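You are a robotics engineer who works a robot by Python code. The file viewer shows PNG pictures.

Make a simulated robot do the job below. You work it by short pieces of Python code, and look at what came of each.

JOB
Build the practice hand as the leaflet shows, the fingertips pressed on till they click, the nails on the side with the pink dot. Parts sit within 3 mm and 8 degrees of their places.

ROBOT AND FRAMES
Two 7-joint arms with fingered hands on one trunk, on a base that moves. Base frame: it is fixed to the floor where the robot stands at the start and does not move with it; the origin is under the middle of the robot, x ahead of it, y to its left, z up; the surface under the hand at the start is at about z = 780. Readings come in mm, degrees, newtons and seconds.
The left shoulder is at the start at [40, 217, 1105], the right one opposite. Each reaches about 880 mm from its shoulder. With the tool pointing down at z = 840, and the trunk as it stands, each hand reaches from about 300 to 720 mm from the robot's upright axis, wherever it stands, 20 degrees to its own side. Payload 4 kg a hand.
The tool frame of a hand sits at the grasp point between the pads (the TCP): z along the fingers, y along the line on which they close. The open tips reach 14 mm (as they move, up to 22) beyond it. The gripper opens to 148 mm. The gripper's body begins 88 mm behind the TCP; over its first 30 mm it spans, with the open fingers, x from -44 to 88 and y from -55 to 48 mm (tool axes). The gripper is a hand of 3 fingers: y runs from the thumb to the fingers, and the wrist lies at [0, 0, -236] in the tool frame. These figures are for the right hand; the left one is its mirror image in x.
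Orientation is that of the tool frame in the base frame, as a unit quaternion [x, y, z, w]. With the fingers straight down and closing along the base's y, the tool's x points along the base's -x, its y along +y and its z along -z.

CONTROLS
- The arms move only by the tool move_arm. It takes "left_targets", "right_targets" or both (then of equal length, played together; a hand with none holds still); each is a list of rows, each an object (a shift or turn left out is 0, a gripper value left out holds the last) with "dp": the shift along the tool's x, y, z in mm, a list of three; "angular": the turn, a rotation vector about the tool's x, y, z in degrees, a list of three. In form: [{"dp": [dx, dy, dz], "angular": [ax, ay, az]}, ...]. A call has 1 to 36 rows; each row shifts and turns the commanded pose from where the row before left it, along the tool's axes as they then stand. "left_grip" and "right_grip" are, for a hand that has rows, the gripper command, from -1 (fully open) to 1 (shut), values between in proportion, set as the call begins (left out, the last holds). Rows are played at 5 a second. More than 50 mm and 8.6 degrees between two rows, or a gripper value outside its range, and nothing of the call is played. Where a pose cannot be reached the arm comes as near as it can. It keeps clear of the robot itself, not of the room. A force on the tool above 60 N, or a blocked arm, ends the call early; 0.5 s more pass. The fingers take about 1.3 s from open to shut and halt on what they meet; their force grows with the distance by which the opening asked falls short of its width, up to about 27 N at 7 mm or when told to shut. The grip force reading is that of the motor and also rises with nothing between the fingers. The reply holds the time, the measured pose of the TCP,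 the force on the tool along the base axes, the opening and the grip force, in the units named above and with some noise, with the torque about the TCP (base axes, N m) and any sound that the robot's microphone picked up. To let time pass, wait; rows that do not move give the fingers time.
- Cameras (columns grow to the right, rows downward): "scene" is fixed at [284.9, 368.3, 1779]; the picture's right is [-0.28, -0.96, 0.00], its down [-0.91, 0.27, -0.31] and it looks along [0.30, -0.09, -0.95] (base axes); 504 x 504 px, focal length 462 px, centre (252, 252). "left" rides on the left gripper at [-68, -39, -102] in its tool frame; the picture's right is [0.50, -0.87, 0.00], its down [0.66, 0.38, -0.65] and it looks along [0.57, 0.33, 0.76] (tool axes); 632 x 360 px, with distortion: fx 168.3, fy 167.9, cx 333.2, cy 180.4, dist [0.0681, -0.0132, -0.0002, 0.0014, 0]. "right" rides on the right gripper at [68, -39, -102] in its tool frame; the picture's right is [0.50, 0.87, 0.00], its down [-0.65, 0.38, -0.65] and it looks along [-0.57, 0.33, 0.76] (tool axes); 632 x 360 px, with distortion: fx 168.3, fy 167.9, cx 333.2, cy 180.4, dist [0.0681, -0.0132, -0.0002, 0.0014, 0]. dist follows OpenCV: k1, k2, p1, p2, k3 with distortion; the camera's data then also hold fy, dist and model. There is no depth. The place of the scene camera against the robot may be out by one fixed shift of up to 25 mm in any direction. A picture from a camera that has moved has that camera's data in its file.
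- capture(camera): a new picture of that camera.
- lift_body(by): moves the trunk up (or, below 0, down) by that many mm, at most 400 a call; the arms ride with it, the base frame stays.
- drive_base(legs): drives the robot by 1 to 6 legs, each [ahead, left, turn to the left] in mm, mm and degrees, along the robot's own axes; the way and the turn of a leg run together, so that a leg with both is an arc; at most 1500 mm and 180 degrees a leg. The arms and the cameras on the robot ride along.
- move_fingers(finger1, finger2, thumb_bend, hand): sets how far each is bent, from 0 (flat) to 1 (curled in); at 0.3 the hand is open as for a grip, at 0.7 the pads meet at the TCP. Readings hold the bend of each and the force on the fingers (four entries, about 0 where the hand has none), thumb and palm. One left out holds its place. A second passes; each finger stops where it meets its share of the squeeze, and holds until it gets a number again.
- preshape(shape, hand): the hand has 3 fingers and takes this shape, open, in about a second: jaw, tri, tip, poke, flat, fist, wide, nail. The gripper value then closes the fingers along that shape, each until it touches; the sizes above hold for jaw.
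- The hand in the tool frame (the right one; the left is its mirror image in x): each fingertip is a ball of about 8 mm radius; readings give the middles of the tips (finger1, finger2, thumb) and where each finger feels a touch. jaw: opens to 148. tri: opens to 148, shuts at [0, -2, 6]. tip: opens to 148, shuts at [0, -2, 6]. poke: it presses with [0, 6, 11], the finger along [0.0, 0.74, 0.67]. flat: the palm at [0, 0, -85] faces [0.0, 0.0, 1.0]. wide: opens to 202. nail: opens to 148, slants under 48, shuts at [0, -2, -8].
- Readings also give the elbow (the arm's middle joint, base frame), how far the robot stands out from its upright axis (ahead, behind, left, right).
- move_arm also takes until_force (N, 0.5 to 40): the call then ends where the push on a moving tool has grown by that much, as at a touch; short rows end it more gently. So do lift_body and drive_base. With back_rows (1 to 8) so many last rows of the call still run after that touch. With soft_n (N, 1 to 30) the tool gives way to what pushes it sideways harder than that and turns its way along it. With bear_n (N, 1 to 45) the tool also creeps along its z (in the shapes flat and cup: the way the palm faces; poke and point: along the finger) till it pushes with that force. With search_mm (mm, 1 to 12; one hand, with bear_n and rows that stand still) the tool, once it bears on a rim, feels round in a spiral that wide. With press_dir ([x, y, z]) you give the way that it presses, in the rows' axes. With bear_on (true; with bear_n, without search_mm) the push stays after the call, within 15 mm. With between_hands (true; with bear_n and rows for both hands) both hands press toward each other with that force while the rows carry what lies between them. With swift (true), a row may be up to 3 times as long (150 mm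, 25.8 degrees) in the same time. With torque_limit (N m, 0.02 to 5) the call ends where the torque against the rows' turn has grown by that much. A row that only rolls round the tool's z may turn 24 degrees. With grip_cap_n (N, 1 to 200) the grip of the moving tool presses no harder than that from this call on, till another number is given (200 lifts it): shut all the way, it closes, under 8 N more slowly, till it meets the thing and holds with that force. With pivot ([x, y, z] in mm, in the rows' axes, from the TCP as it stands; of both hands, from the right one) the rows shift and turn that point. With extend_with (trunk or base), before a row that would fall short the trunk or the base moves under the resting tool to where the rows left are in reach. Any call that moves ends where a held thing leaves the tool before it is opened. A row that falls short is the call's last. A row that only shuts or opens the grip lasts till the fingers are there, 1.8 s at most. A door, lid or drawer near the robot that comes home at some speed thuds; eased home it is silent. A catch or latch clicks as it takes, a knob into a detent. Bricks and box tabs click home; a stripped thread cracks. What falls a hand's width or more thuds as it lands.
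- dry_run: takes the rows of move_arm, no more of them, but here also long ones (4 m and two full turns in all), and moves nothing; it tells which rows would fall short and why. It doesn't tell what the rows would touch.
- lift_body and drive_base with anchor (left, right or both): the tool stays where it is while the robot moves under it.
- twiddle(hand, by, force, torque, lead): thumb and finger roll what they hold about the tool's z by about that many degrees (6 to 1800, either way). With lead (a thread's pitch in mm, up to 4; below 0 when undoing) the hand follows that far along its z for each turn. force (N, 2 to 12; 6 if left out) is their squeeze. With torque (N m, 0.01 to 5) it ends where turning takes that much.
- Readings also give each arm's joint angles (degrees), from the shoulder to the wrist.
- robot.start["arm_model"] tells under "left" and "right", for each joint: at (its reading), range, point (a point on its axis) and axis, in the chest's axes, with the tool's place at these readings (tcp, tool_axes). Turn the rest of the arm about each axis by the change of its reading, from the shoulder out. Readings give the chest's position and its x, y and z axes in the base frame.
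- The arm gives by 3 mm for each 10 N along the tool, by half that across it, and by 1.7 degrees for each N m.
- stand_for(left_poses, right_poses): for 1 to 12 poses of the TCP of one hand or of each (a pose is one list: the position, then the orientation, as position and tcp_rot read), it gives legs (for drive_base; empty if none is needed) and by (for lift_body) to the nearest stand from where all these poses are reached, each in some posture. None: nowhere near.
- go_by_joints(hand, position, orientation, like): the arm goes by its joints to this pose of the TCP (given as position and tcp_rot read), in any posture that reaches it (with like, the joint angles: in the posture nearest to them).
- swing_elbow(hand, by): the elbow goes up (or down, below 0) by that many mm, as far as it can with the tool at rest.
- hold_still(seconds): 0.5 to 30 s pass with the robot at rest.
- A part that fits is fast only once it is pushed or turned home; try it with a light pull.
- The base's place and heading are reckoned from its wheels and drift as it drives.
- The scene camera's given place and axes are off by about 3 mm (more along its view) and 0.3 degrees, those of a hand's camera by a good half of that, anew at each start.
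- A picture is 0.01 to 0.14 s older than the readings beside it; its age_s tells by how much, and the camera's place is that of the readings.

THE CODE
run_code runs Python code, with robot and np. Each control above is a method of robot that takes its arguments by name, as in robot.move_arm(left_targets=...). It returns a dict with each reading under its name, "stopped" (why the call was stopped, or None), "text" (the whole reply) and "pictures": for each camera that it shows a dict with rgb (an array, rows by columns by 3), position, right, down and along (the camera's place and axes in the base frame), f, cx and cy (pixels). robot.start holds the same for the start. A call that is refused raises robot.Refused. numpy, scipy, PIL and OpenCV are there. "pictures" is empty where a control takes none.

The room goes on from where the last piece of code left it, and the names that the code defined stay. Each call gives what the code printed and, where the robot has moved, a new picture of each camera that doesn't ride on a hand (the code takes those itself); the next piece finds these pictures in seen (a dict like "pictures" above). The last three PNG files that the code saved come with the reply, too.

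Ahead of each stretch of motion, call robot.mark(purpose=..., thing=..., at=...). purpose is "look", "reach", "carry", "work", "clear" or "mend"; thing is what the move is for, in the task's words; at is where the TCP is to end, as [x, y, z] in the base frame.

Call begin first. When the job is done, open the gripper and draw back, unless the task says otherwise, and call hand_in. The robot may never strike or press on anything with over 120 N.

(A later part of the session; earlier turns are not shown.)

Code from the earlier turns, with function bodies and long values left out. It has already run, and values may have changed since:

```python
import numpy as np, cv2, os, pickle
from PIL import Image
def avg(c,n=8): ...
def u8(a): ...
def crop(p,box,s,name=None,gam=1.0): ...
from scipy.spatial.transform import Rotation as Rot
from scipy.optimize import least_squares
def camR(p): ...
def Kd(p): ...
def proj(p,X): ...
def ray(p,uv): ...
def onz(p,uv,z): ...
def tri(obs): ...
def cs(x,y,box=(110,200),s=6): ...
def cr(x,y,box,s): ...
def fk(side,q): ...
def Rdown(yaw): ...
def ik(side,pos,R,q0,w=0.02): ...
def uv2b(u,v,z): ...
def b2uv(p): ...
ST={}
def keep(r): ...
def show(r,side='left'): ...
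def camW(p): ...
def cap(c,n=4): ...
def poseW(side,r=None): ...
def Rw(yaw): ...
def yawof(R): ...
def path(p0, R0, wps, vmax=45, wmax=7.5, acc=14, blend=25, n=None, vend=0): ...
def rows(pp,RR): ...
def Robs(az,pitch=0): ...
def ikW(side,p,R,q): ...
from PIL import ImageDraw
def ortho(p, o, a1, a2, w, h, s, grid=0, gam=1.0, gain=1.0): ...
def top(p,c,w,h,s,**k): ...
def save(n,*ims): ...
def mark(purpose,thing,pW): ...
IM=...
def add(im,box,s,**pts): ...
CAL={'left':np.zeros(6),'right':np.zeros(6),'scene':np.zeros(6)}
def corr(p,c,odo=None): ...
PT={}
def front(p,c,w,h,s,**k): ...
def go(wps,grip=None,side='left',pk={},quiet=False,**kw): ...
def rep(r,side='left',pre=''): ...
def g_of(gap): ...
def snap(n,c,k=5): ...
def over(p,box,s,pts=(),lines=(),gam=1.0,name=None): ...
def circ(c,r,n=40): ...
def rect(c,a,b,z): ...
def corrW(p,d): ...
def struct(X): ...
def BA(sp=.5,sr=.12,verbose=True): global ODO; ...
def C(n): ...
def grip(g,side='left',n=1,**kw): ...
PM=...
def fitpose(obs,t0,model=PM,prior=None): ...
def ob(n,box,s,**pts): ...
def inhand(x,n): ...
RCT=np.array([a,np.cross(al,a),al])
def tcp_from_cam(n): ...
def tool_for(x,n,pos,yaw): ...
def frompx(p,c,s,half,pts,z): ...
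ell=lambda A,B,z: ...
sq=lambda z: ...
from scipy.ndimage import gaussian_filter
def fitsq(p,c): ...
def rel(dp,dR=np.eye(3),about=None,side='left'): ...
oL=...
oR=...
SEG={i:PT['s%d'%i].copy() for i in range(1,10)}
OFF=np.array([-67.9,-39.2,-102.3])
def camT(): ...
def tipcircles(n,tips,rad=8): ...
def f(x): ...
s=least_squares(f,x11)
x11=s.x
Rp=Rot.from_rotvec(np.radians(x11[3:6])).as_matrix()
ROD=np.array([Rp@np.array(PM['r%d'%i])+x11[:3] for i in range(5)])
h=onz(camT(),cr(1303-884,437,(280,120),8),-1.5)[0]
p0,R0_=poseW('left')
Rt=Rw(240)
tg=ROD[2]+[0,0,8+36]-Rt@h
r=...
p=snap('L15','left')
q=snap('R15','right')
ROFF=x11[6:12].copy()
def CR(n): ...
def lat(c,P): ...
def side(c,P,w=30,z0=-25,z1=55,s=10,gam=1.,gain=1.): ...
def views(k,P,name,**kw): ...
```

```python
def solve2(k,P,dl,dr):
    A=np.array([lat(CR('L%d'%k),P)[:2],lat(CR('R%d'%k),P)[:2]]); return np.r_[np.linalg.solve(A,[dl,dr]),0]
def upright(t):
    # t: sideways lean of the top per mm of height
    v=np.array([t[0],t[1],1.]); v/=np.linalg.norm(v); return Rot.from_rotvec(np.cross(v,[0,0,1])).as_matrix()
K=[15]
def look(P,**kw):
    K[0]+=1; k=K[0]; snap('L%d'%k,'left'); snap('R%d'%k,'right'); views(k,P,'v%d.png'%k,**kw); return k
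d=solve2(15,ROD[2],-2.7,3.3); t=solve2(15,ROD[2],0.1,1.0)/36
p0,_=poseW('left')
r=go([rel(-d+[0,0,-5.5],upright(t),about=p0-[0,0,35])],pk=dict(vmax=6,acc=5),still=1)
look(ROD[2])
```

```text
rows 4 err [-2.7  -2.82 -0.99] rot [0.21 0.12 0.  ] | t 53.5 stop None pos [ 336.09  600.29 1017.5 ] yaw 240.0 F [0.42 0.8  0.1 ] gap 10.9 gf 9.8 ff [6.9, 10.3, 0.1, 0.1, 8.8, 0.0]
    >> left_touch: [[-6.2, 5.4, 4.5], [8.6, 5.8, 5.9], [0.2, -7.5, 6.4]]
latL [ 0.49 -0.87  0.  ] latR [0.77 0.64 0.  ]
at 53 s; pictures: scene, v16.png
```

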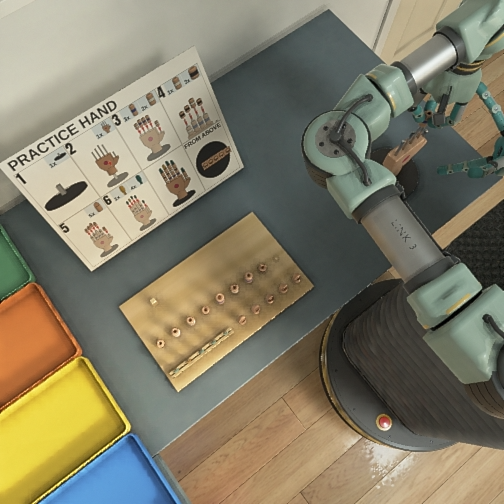

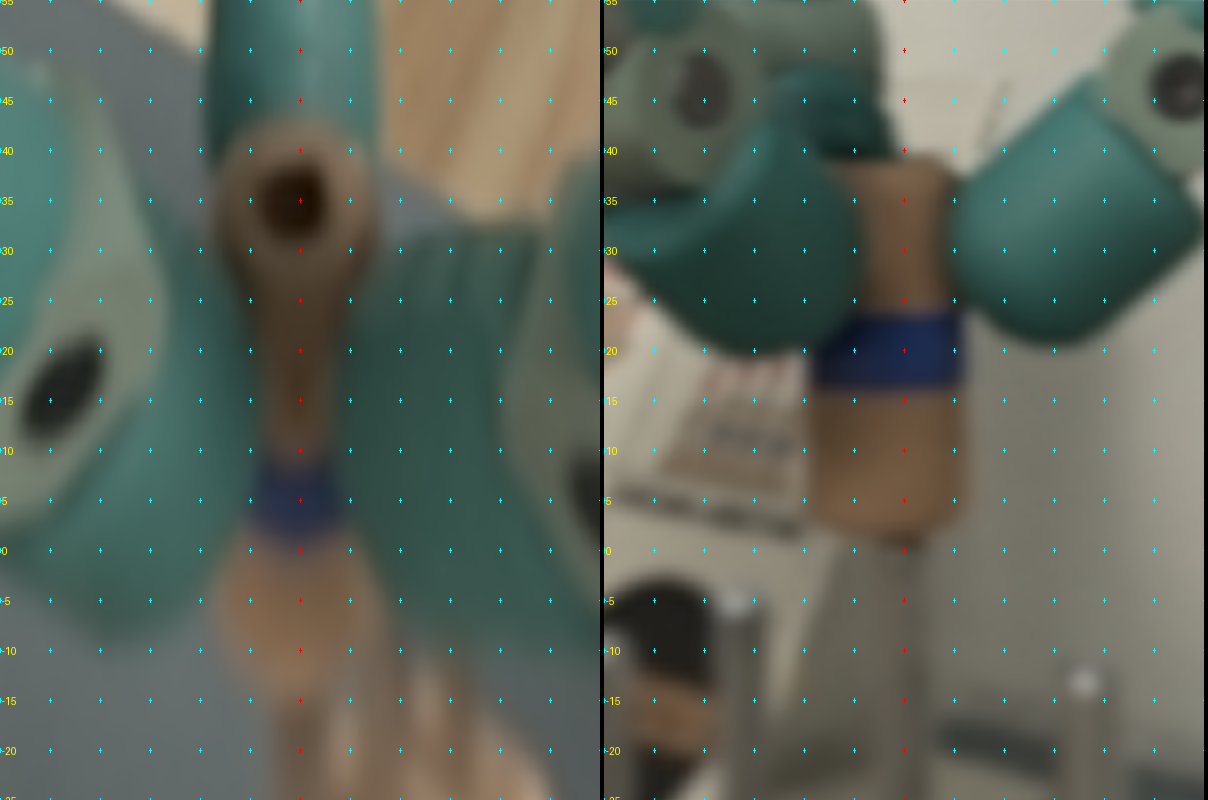

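```python
print(tcp_from_cam('L15')[0],tcp_from_cam('L16')[0],ST['chest position'],ST['chest axes'],ST['left_joint angles'])
for i in range(2):
    r=keep(robot.hold_still(seconds=0.5)); IM['t']=('left',cap('left',1),0); print(poseW('left')[0],tcp_from_cam('t')[0],ST['chest position'],ST['chest axes'][2],ST['left_joint angles'])
```

```text
[ 340.57  607.19 1024.9 ] [ 335.95  602.41 1019.61] [264.8, -159.1, 1188.1] [[0.9316, 0.3634, -0.003], [-0.3634, 0.9316, 0.0016], [0.0034, -0.0004, 1.0]] [88.5, -0.3, -75.5, 95.1, -138.2, 129.8, 108.2]
[ 336.22  600.35 1017.5 ] [ 336.07  602.47 1019.7 ] [264.8, -159.1, 1188.1] [0.0034, -0.0004, 1.0] [88.6, -0.3, -75.5, 95.0, -138.1, 129.8, 108.2]
[ 336.19  600.25 1017.5 ] [ 336.08  602.46 1019.7 ] [264.8, -159.1, 1188.1] [0.0034, -0.0004, 1.0] [88.6, -0.3, -75.5, 95.0, -138.1, 129.8, 108.2]
at 54 s; pictures: scene
```

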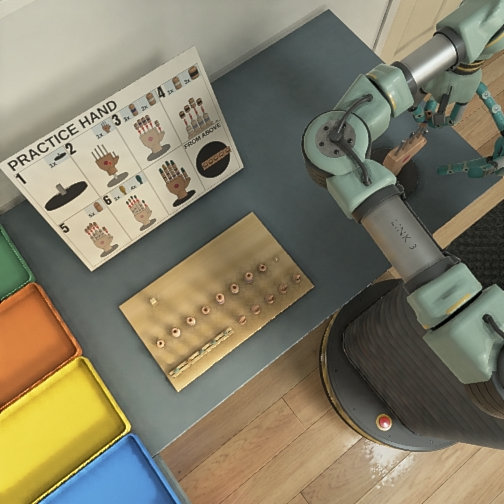

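```python
def now(side='left'):
    IM['t']=(side,cap(side,1),0); return tcp_from_cam('t')
HIST=[]
def steps(dps,grip=None,dRs=None,tag='',**kw):
    a,R=now(); a0=poseW('left')[0]
    rw=[{'dp':(R.T@np.array(d,float)).round(3).tolist()} for d in dps]
    if grip is not None: kw['left_grip']=float(grip)
    r=keep(robot.move_arm(left_targets=rw,**kw)); b,_=now(); cmd=np.sum(dps,0)
    HIST.append((cmd,b-a,poseW('left')[0]-a0)); rep(r,pre='cmd %s got %s camtcp %s'%(cmd,b-a,b)); return r
d=solve2(16,ROD[2],0.5,1.6)
r=steps([d*.5,d*.5,[0,0,-1.5],[0,0,-2.5]]+[[0,0,-4.2]]*5,until_force=2.5)
look(ROD[2],z0=-45,z1=35)
```

```text
cmd [  1.74   0.41 -25.  ] got [  3.68  -2.   -25.06] camtcp [339.76 600.46 994.65] | t 56.9 stop None pos [338.88 600.27 992.5 ] yaw 240.0 F [-0.13  0.48  0.4 ] gap 11.6 gf 9.7 ff [7.3, 11.5, 0.1, 0.0, 9.2, 0.1]
    >> left_touch: [[-5.9, 5.8, 4.8], [7.6, 4.6, 6.0], [0.9, -6.8, 5.6]]
latL [ 0.52 -0.85  0.  ] latR [0.77 0.64 0.  ]
at 57 s; pictures: scene, v17.png
```

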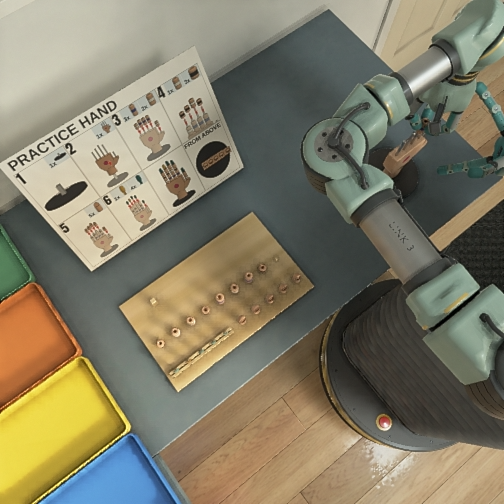

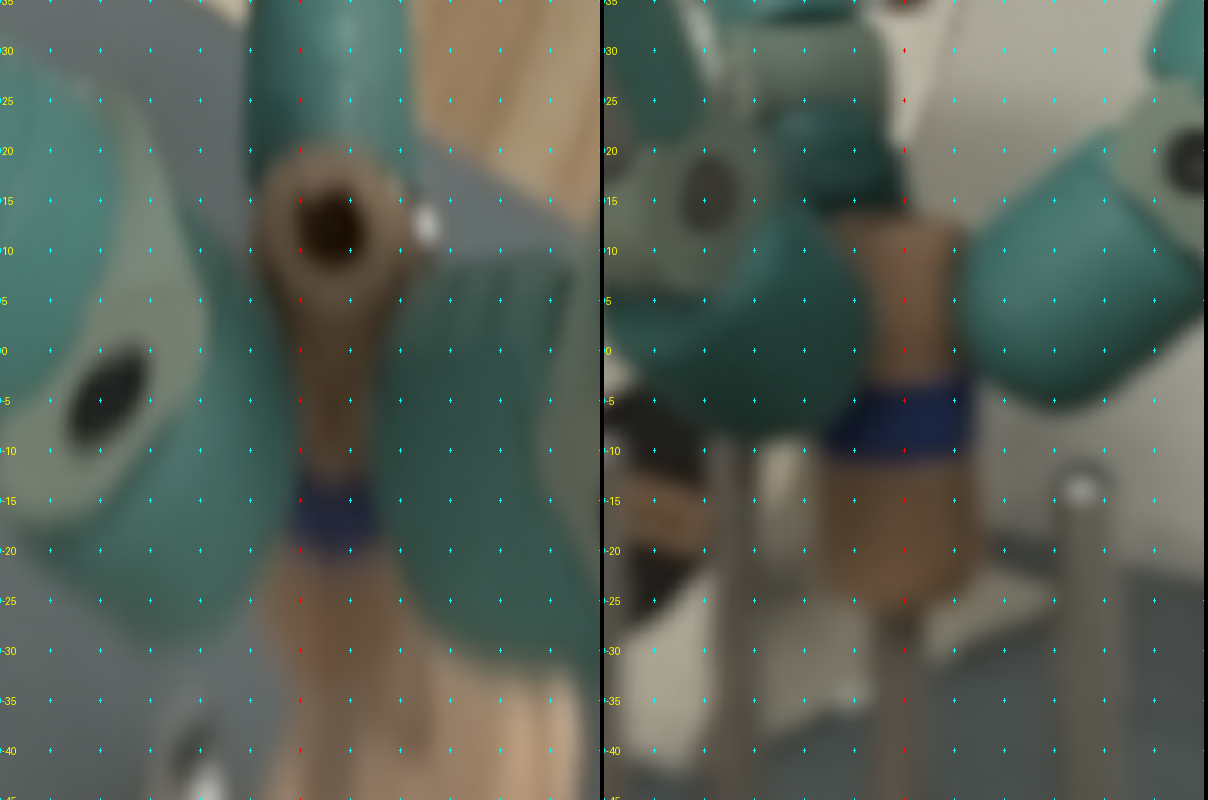

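```python
def goC(wps,**kw):
    # way points meant for the camera-derived TCP
    a,Ra=now(); p0,R0_=poseW('left'); D=R0_@Ra.T
    w=[(np.array(x[0],float)-a+p0,None if x[1] is None else x[1])+tuple(x[2:]) for x in wps]
    r=go(w,quiet=True,**kw); b,Rb=now(); HIST.append((np.array(wps[-1][0])-a,b-a,poseW('left')[0]-p0))
    rep(r,pre='camtcp %s err %s tilt %s'%(b,b-np.array(wps[-1][0]),np.degrees(Rb[:2,2]))); return r
def darkblob(c,P,rad=6.5):
    s=8; im=top(c,P,rad,rad,s).astype(float).mean(2); yy,xx=np.mgrid[:im.shape[0],:im.shape[1]]; X=(xx+.5)/s-rad; Y=rad-(yy+.5)/s
    cx=cy=0
    i=np.unravel_index(np.argmin(gaussian_filter(im,12)+1e3*(np.hypot(X,Y)>4)),im.shape); cx,cy=X[i],Y[i]
    for it in range(5):
        rr=np.hypot(X-cx,Y-cy); lo=np.percentile(im[rr<2.5],50); hi=np.percentile(im[(rr>4.6)&(rr<6)],30)
        w=np.clip(((lo+hi)/2-im)/(hi-lo)*4+.5,0,1)*(rr<4.8); cx,cy=(w*X).sum()/w.sum(),(w*Y).sum()/w.sum()
    return np.array(P)+[cx,cy,0],np.sqrt(w.sum()/s/s/np.pi)
def to_seg(i,yaw,depth,thing,release=True):
    a,R=now(); tg=SEG[i]+[0,0,6-depth]
    if release:
        mark('clear',release if isinstance(release,str) else thing,a+[0,0,30]); grip(g_of(26))
    mark('reach',thing,tg)
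    zt=max(a[2]+25,1022)
    r=goC([(np.array([a[0],a[1],zt+8]),R,25),(np.array([215,603,zt]),None,90),(tg+[0,0,100],Rw(yaw),80),(tg+[0,0,22],None)],grip=g_of(36),pk=dict(vmax=45,acc=11),still=1)
    K[0]+=1; k=K[0]; c=snap('L%d'%k,'left'); P,rad=darkblob(c,SEG[i]); print('hole',P,P-SEG[i],rad)
    q=snap('R%d'%k,'right')
    save('v%d.png'%k,over(c,(270,70,400,200),6,[P]),crop(q,(270,70,400,200),6)); return P
P=to_seg(7,258,7.5,'blue segment')
```

```text
grip | t 58.0 stop None pos [339.3  600.53 992.3 ] yaw 240.0 F [ 0.18  0.47 -0.1 ] gap 26.0 gf 0.0 ff [0.1, 0.0, 0.0, 0.0, 0.0, 0.0]
    >> left_mean force: [0.15, 0.02, -0.08]
    >> right_mean force: [-0.26, 0.02, -0.04]
   tips [[-18.3, 9.2, 5.2], [17.4, 10.9, 5.8], [0.1, -21.0, 6.5]]
camtcp [-89.81 604.59 841.75] err [ 0.87 -0.87 -2.92] tilt [ 0.18 -0.11] | t 62.7 stop None pos [-90.9  603.08 841.5 ] yaw 258.0 F [-0.17  0.39 -0.7 ] gap 35.8 gf 0.0 ff [0.0, 0.1, 0.0, 0.0, 0.0, 0.1]
hole [-90.74 604.85 824.17] [-0.05 -0.61  0.  ] 3.4828997715675656
at 63 s; pictures: scene, v18.png
```

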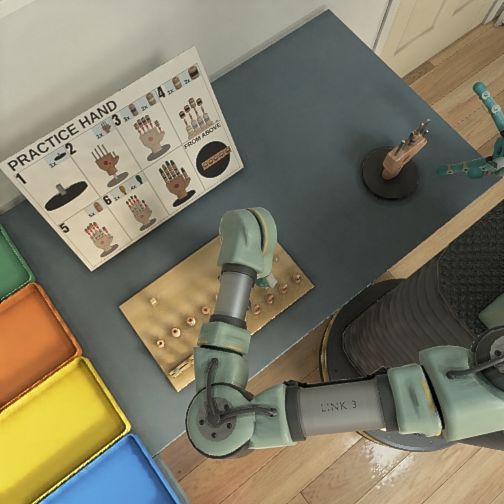

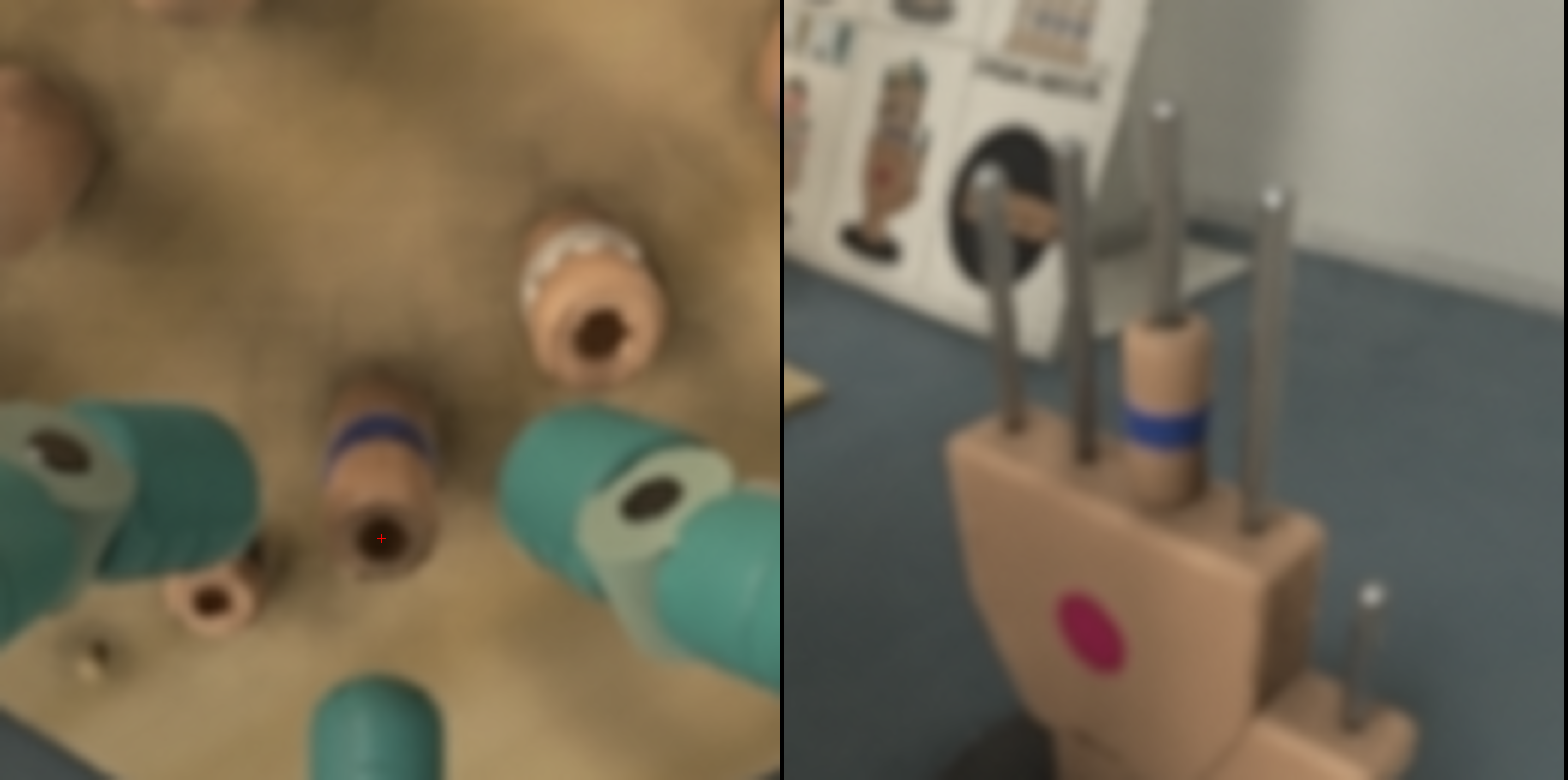

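```python
def pick(P,depth,yaw,cap_n=10):
    r=goC([(P+[0,0,6-depth],Rw(yaw))],pk=dict(vmax=10,acc=6))
    r=grip(1,grip_cap_n=cap_n)
    if min(r['left_finger forces'][i] for i in(0,1,4))<2: r=keep(robot.hold_still(seconds=.5)); rep(r)
    K[0]+=1; k=K[0]; c=snap('L%d'%k,'left'); a,R=tcp_from_cam('L%d'%k)
    return k,c,a,R
def carry(h,rod,length,yaw,thing,gapz=6,lift=110,**kw):
    a,R=now(); Rt=Rw(yaw); tg=rod+[0,0,gapz+length]-Rt@h; zt=max(tg[2]+14,ROD[2][2]+length+18)
    mark('carry',thing,tg)
    r=goC([(a+[0,0,lift],R,lift-40),(np.array([200,603,zt+8]),None,120),(np.array([tg[0],tg[1],zt]),Rt,zt-tg[2]-4),(tg,None)],pk=dict(vmax=45,acc=8),still=1)
    return look(rod,**kw)
def pick_seg(P,depth,yaw):
    k,c,a,R=pick(P,depth,yaw); H,rad=darkblob(c,P); h=R.T@(H-a); print('hole in tool',h,rad); return h,rad
h,rad=pick_seg(P,7.5,258)
assert 2.8<rad<4.2 and np.hypot(*h[:2])<3
carry(h,ROD[1],36,258,'blue segment')
```

```text
camtcp [-91.54 605.94 824.81] err [-0.81  1.1   2.14] tilt [-0.22  0.11] | t 64.0 stop None pos [-91.22 604.71 824.  ] yaw 257.9 F [1.01 1.21 2.6 ] gap 35.0 gf 0.0 ff [0.1, 0.0, 0.0, 0.0, 3.3, 0.0]
    >> left_touch: [-, -, [-5.3, -30.4, 8.1]]
grip | t 65.7 stop None pos [-91.61 604.54 821.  ] yaw 258.0 F [-0.15 -0.37 -0.4 ] gap 12.1 gf 7.4 ff [7.3, 6.7, 0.0, 0.0, 6.6, 0.0]
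    >> left_mean force: [0.59, -0.24, 0.53]
    >> left_touch: [[-8.6, 5.2, 5.1], [6.8, 5.1, 5.6], [-0.8, -5.7, 6.0]]
    >> right_mean force: [0.0, 0.05, -0.03]
   tips [[-14.6, 8.0, 6.2], [10.9, 5.3, 5.4], [-0.6, -12.2, 5.1]]
hole in tool [-1.45  1.48 -0.68] 3.439598072422836
camtcp [ 317.63  604.68 1014.82] err [ 0.93 -0.9   0.08] tilt [-0.06 -0.32] | t 70.6 stop None pos [ 318.09  604.8  1013.  ] yaw 258.0 F [-0.15  0.17 -0.7 ] gap 12.2 gf 6.8 ff [7.7, 5.3, 0.0, 0.0, 5.8, 0.1]
    >> left_touch: [[-9.0, 5.6, 4.6], [6.1, 4.8, 6.1], [-1.3, -5.8, 5.8]]
latL [ 0.73 -0.69  0.  ] latR [0.71 0.7  0.  ]
at 71 s; pictures: scene, v20.png
```

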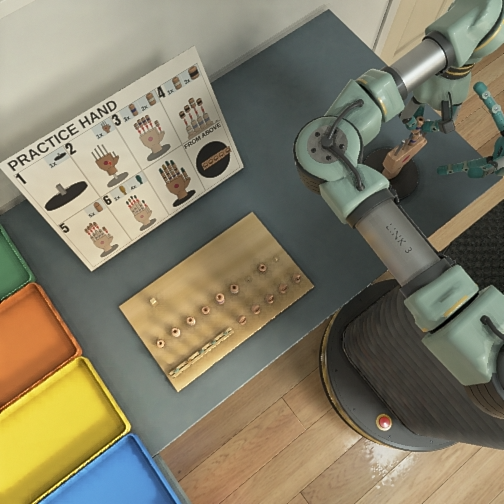

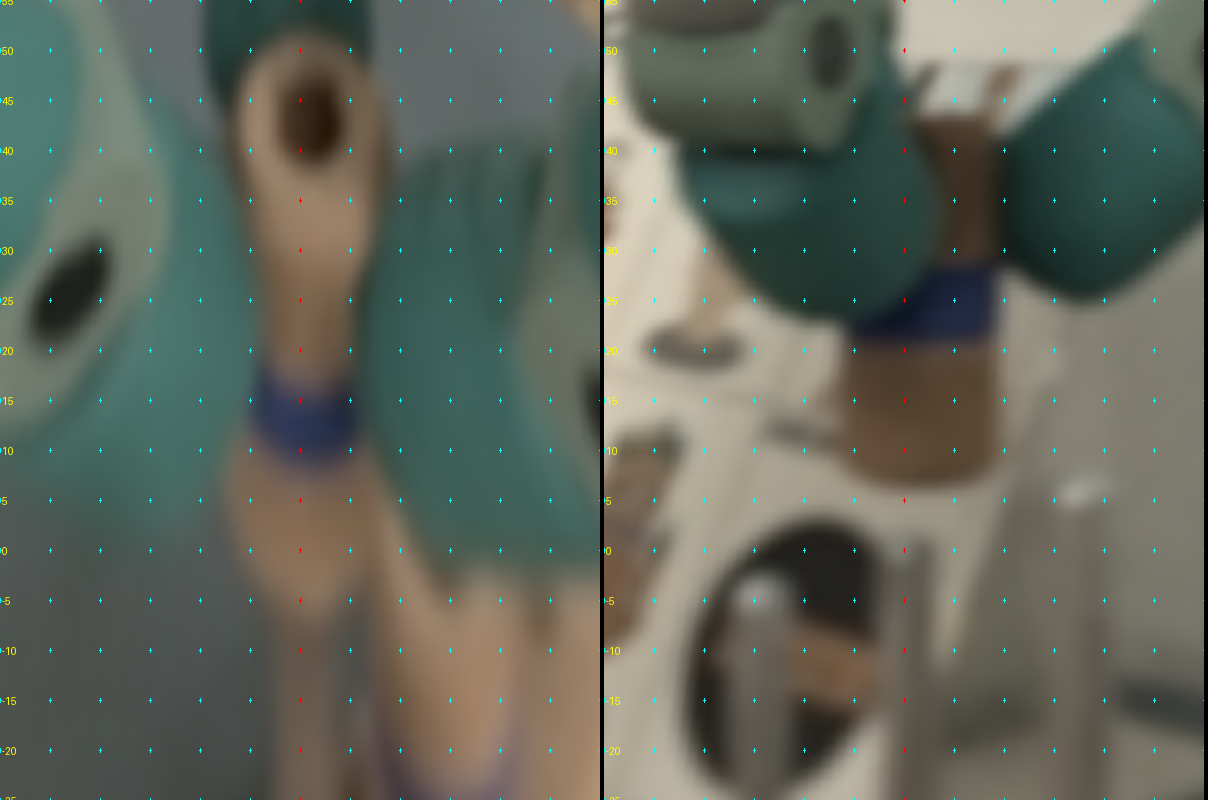

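```python
def insert(k,rod,dl,dr,gapz,I,f=2.5,**kw):
    d=-solve2(k,rod,dl,dr); n1=max(2,int(np.ceil((gapz-1)/3))); s1=(gapz-1)
    dps=[d/n1+[0,0,-s1/n1]]*n1; rest=I+1; dps+=[np.array([0,0,-2.5])]; rest-=2.5; n2=int(np.ceil(rest/5)); dps+=[np.array([0,0,-rest/n2])]*n2
    r=steps(dps,until_force=f); look(rod,z0=-45,z1=35,**kw); return r
r=insert(20,ROD[1],0,0.7,6.5,23)
```

```text
cmd [ -0.48  -0.51 -29.5 ] got [ -1.92   0.09 -30.08] camtcp [315.72 604.77 984.74] | t 72.8 stop None pos [315.6 603.1 984.2] yaw 258.0 F [-0.22 -0.02  0.4 ] gap 12.2 gf 7.3 ff [7.5, 5.8, 0.0, 0.1, 5.2, 0.1]
    >> left_touch: [[-8.7, 5.2, 5.4], [6.2, 5.9, 5.1], [-1.1, -6.4, 5.1]]
latL [ 0.72 -0.7   0.  ] latR [0.71 0.71 0.  ]
at 73 s; pictures: scene, v21.png
```

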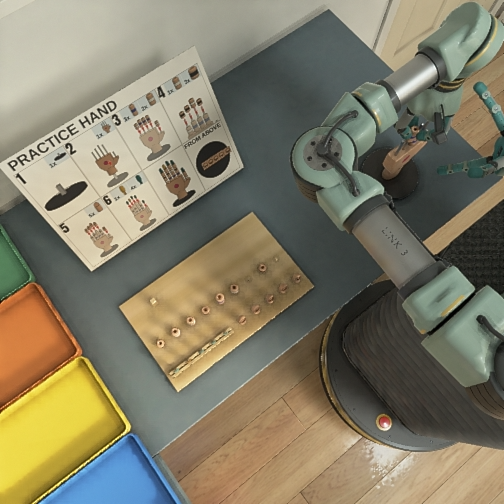

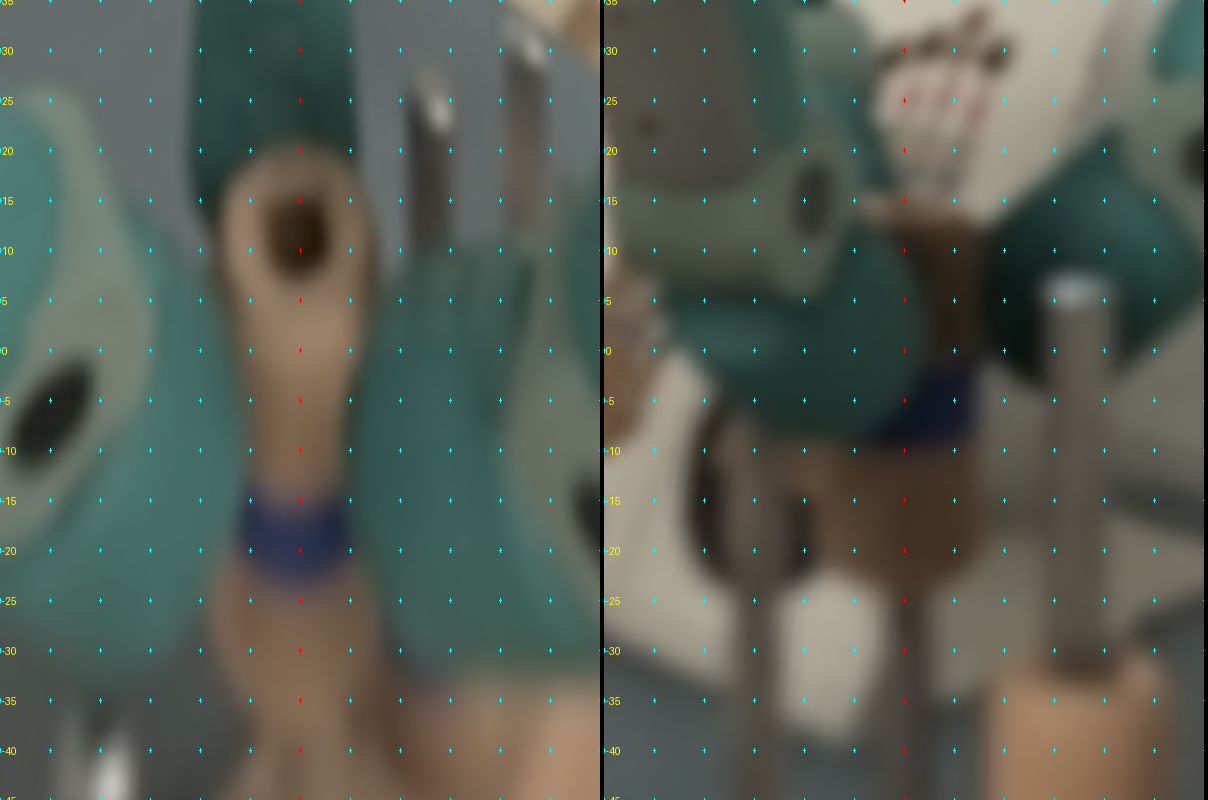

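```python
def to_seg(i,yaw,depth,thing,last,gap=27):
    a,R=now(); tg=SEG[i]+[0,0,6-depth]
    mark('clear',last,a+[0,0,30]); grip(g_of(24))
    mark('reach',thing,tg)
    zt=max(a[2]+20,ROD[2][2]+35)
    r=goC([(np.array([a[0],a[1],zt+10]),R,20),(np.array([215,603,zt]),None,90),(tg+[0,0,100],Rw(yaw),75),(tg+[0,0,22],None)],grip=g_of(gap),pk=dict(vmax=45,acc=11),still=1)
    K[0]+=1; k=K[0]; c=snap('L%d'%k,'left'); P,rad=darkblob(c,SEG[i]); print('hole',P,P-SEG[i],rad)
    q=snap('R%d'%k,'right')
    save('v%d.png'%k,over(c,(270,70,400,200),6,[P]),crop(q,(270,70,400,200),6))
    assert 2.8<rad<4.2 and np.linalg.norm(P-SEG[i])<3
    return P
P=to_seg(5,260,7.5,'blue segment','blue segment')
h,rad=pick_seg(P,7.5,260)
assert 2.8<rad<4.2 and np.hypot(*h[:2])<3
carry(h,ROD[3],36,225,'blue segment')
```

```text
grip | t 74.0 stop None pos [315.43 602.95 984.2 ] yaw 258.0 F [-0.21  0.83 -0.7 ] gap 23.8 gf 0.1 ff [0.1, 0.0, 0.1, 0.0, 0.0, 0.0]
    >> left_mean force: [0.18, -0.01, 0.13]
    >> right_mean force: [0.0, -0.23, 0.14]
   tips [[-17.2, 10.2, 5.9], [16.8, 10.4, 5.5], [0.2, -18.8, 6.2]]
camtcp [-167.5   606.62  844.02] err [-0.05  0.5  -0.72] tilt [-0.19  0.08] | t 78.8 stop None pos [-166.64  605.61  844.1 ] yaw 260.2 F [ 0.5  -0.09  0.6 ] gap 27.6 gf 0.0 ff [0.0, 0.0, 0.1, 0.0, 0.1, 0.0]
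hole [-166.99  605.15  824.24] [ 0.46 -0.97  0.  ] 3.383817645467697
camtcp [-166.42  605.65  823.33] err [0.57 0.5  0.59] tilt [-0.11  0.11] | t 79.9 stop None pos [-166.72  603.5   823.3 ] yaw 260.1 F [-0.26 -0.11 -0.1 ] gap 27.6 gf 0.0 ff [0.1, 0.1, 0.0, 0.0, 0.1, 0.1]
grip | t 81.2 stop None pos [-166.89  603.35  823.  ] yaw 259.9 F [-0.07 -0.19  0.4 ] gap 14.3 gf 8.5 ff [9.5, 8.0, 0.0, 0.0, 8.1, 0.0]
    >> left_mean force: [0.29, 0.17, 0.17]
    >> left_touch: [[-8.2, 4.2, 5.7], [5.7, 5.3, 5.1], [-0.9, -7.5, 5.2]]
    >> right_mean force: [-0.1, -0.09, 0.07]
   tips [[-11.1, 7.3, 4.9], [11.5, 6.3, 5.0], [-0.3, -14.3, 5.5]]
hole in tool [-0.6  -0.43 -0.24] 3.1697401492413357
camtcp [ 363.15  603.77 1019.97] err [ 0.42 -1.11  4.81] tilt [ 0.1  -0.18] | t 86.8 stop None pos [ 363.51  601.96 1017.5 ] yaw 225.2 F [ 0.11  0.28 -0.5 ] gap 14.4 gf 6.8 ff [7.0, 5.7, 0.0, 0.0, 5.3, 0.0]
    >> left_touch: [[-7.2, 3.8, 5.3], [5.9, 5.3, 4.8], [-0.7, -7.7, 5.1]]
latL [ 0.26 -0.97  0.  ] latR [0.83 0.56 0.  ]
at 87 s; pictures: scene, v22.png, v24.png
```

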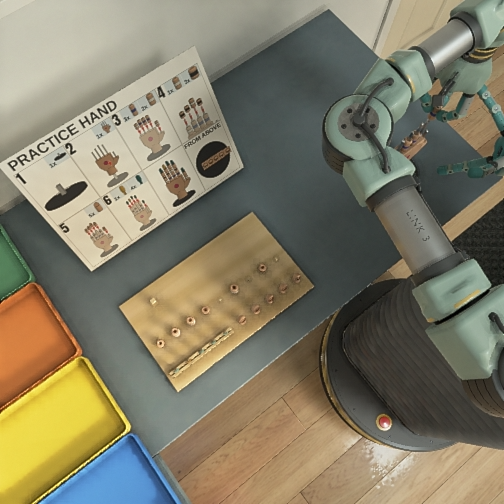

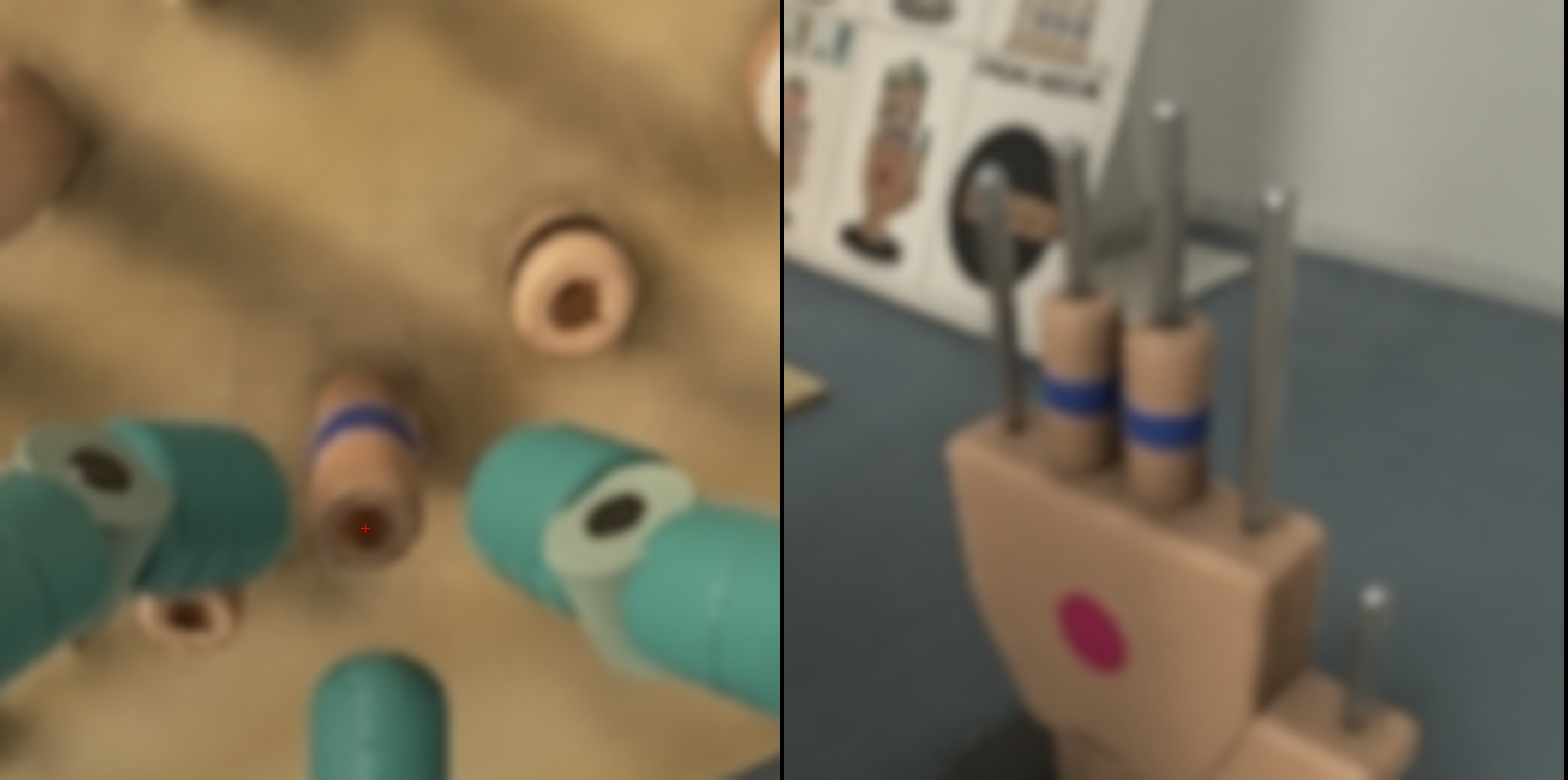

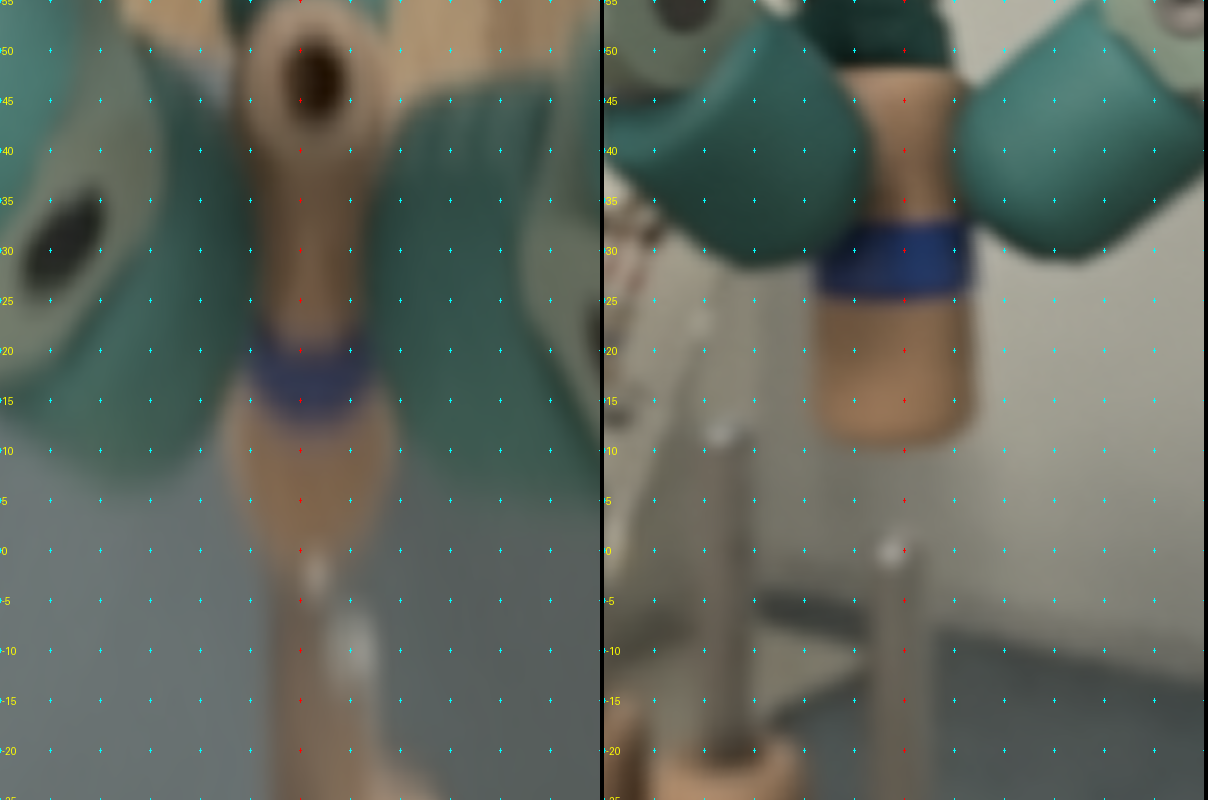

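```python
r=insert(24,ROD[3],0.9,-0.5,11,37)
```

```text
cmd [ -0.02   0.93 -48.  ] got [ -0.9    1.41 -50.69] camtcp [362.25 605.18 969.27] | t 90.0 stop None pos [362.89 603.38 969.4 ] yaw 225.2 F [-0.74  0.29  0.1 ] gap 15.0 gf 7.3 ff [7.4, 5.2, 0.0, 0.1, 5.5, 0.1]
    >> left_touch: [[-8.5, 4.1, 5.0], [5.6, 5.2, 5.4], [-0.7, -7.9, 5.5]]
latL [ 0.24 -0.97  0.  ] latR [0.83 0.56 0.  ]
at 90 s; pictures: scene, v25.png
```

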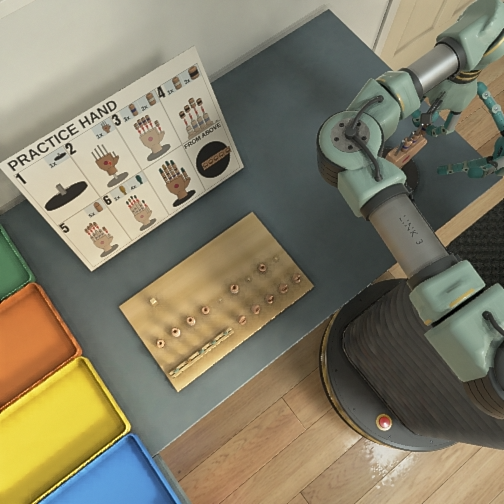

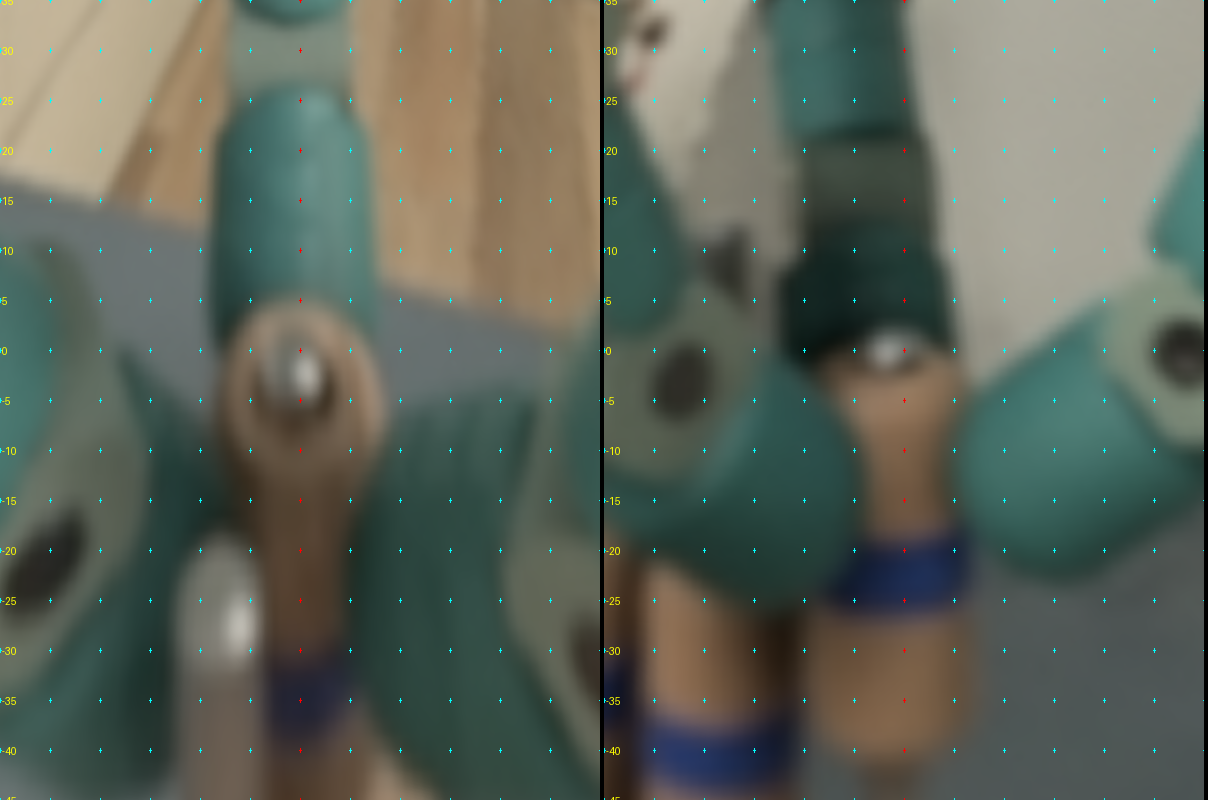

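```python
pr,Rr=poseW('right'); print([pr+Rr@np.array(t) for t in ST['right_fingertips']])
P=to_seg(6,215,5,'white segment','blue segment')
h,rad=pick_seg(P,5,215)
k=K[0]; save('b30.png',side(CR('L%d'%k),P,z0=-40,z1=20),crop(snap('Rx','right'),(190,100,270,170),9))
```

```text
[array([473.51, 592.16, 998.85]), array([399.49, 530.36, 832.82]), array([328.16, 469.21, 998.1 ])]
grip | t 91.3 stop None pos [362.69 603.14 969.2 ] yaw 225.2 F [-0.54  0.54 -1.  ] gap 24.6 gf 0.0 ff [0.0, 0.0, 0.0, 0.0, 0.1, 0.0]
    >> left_mean force: [-0.03, 0.0, -0.13]
    >> right_mean force: [0.09, 0.04, 0.04]
   tips [[-17.2, 10.5, 5.5], [17.4, 10.2, 6.0], [0.0, -19.0, 5.6]]
camtcp [-127.9   607.9   836.95] err [ 1.57  2.28 -1.31] tilt [ 0.18 -0.  ] | t 96.3 stop None pos [-128.15  607.54  836.9 ] yaw 214.8 F [ 0.69 -0.16  1.6 ] gap 28.9 gf 0.1 ff [0.0, 0.1, 0.1, 0.1, 0.0, 0.0]
hole [-130.25  604.98  815.26] [-0.77 -0.63  0.  ] 3.281994719881621
camtcp [-130.15  603.73  816.72] err [ 0.09 -1.26  0.47] tilt [-0.07  0.13] | t 97.4 stop None pos [-128.36  604.83  814.9 ] yaw 214.9 F [-0.24  0.2   0.9 ] gap 28.9 gf 0.0 ff [0.0, 0.1, 0.0, 0.1, 0.0, 0.1]
grip | t 98.7 stop None pos [-128.34  605.15  815.1 ] yaw 214.9 F [1.37 0.75 0.8 ] gap 14.8 gf 10.1 ff [8.0, 7.5, 0.1, 0.1, 7.0, 0.0]
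    >> left_mean force: [0.15, -0.08, 0.31]
    >> left_touch: [[-7.7, 3.5, 5.2], [5.7, 3.5, 5.4], [-1.6, -7.8, 4.3]]
    >> right_mean force: [-0.18, -0.06, 0.12]
   tips [[-11.7, 7.4, 5.1], [10.7, 5.6, 5.0], [0.4, -13.8, 5.1]]
hole in tool [-0.62 -0.09  1.63] 3.300726901114281
at 99 s; pictures: scene, v26.png, b30.png
```

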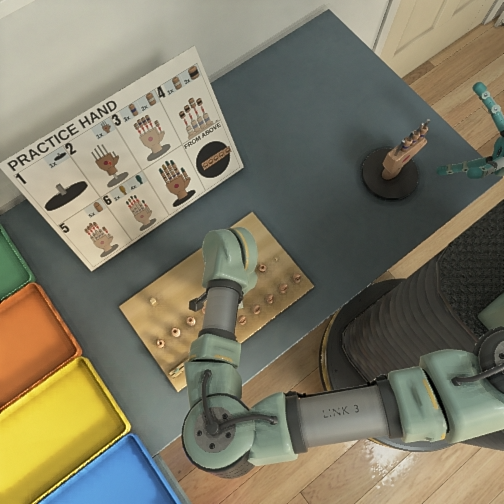

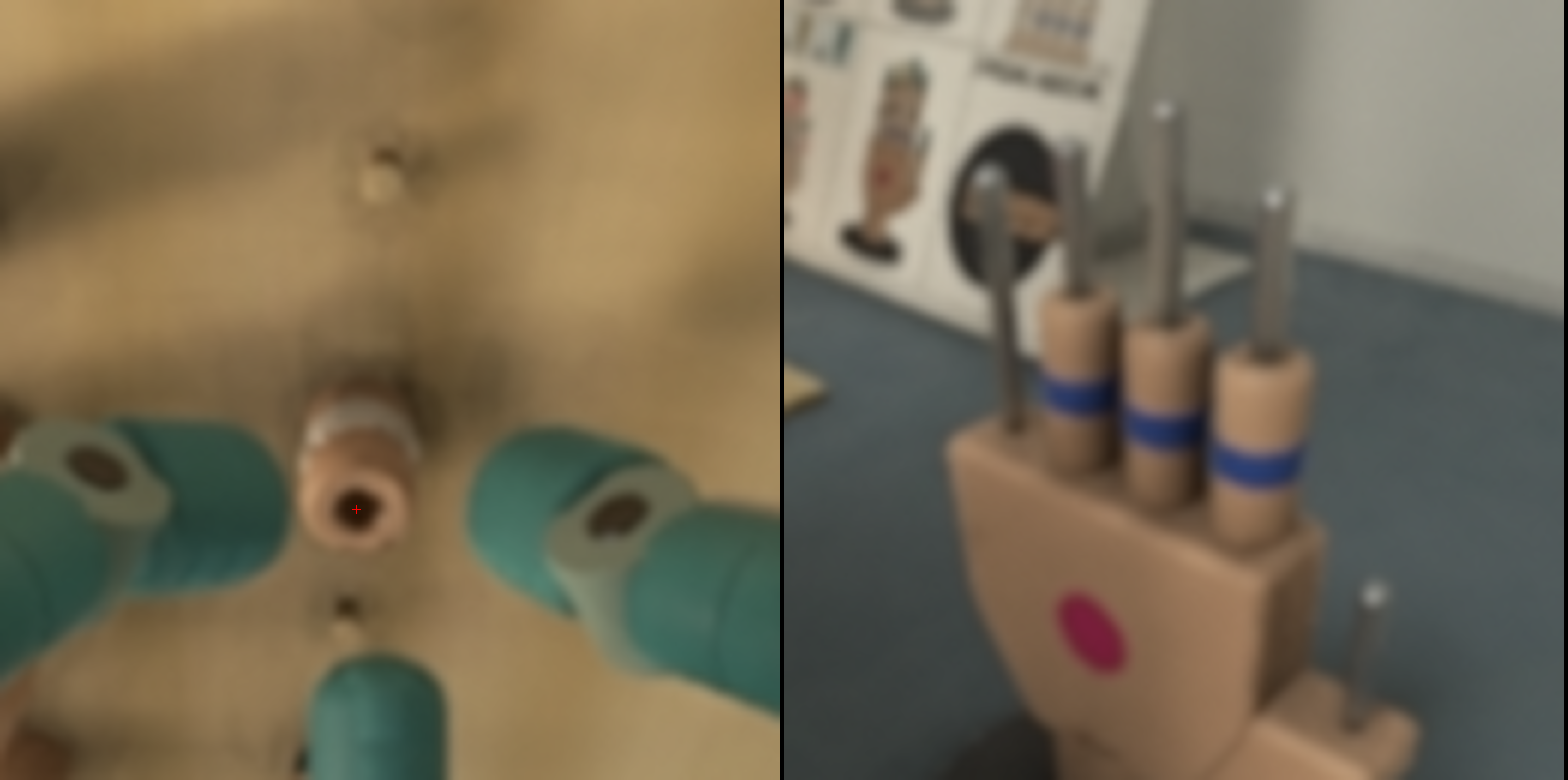

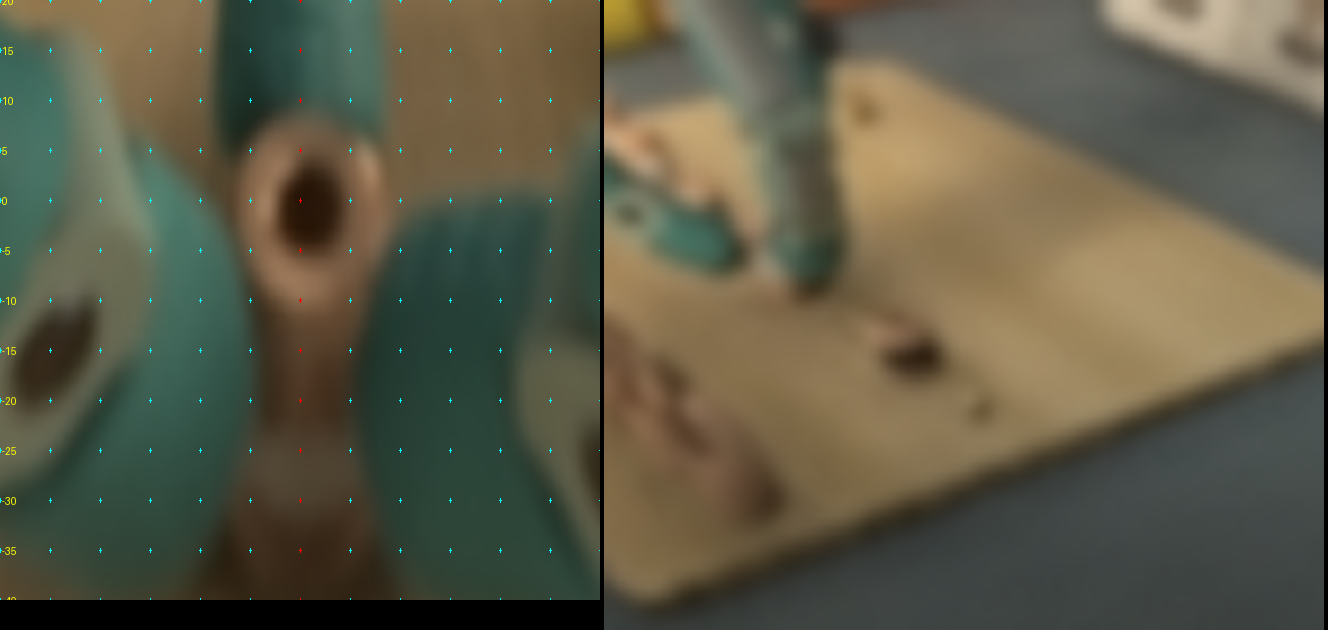

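```python
def carry(h,rod,length,yaw,thing,gapz=6,lift=110,clear=None,**kw):
    a,R=now(); Rt=Rw(yaw); tg=rod+[0,0,gapz+length]-Rt@h; zt=max(tg[2]+14,(clear or ROD[2][2])+length+18)
    mark('carry',thing,tg)
    r=goC([(a+[0,0,lift],R,lift-40),(np.array([200,603,zt+8]),None,120),(np.array([tg[0],tg[1],zt]),Rt,min(22,zt-tg[2]-4)),(tg,None)],pk=dict(vmax=45,acc=8),still=1)
    return look(rod,**kw)
carry(h,ROD[4],27,215,'white segment')
```

```text
camtcp [389.73 609.2  939.94] err [-0.69  3.34 -3.28] tilt [-0.1  -0.29] | t 103.7 stop None pos [391.08 607.54 940.3 ] yaw 214.8 F [ 0.3  -0.33 -0.4 ] gap 16.0 gf 7.0 ff [6.7, 5.6, 0.0, 0.1, 5.1, 0.1]
    >> left_touch: [[-7.0, 3.5, 5.2], [5.8, 5.2, 5.9], [-1.4, -7.6, 5.9]]
latL [ 0.02 -1.    0.  ] latR [0.9  0.43 0.  ]
at 104 s; pictures: scene, v28.png
```

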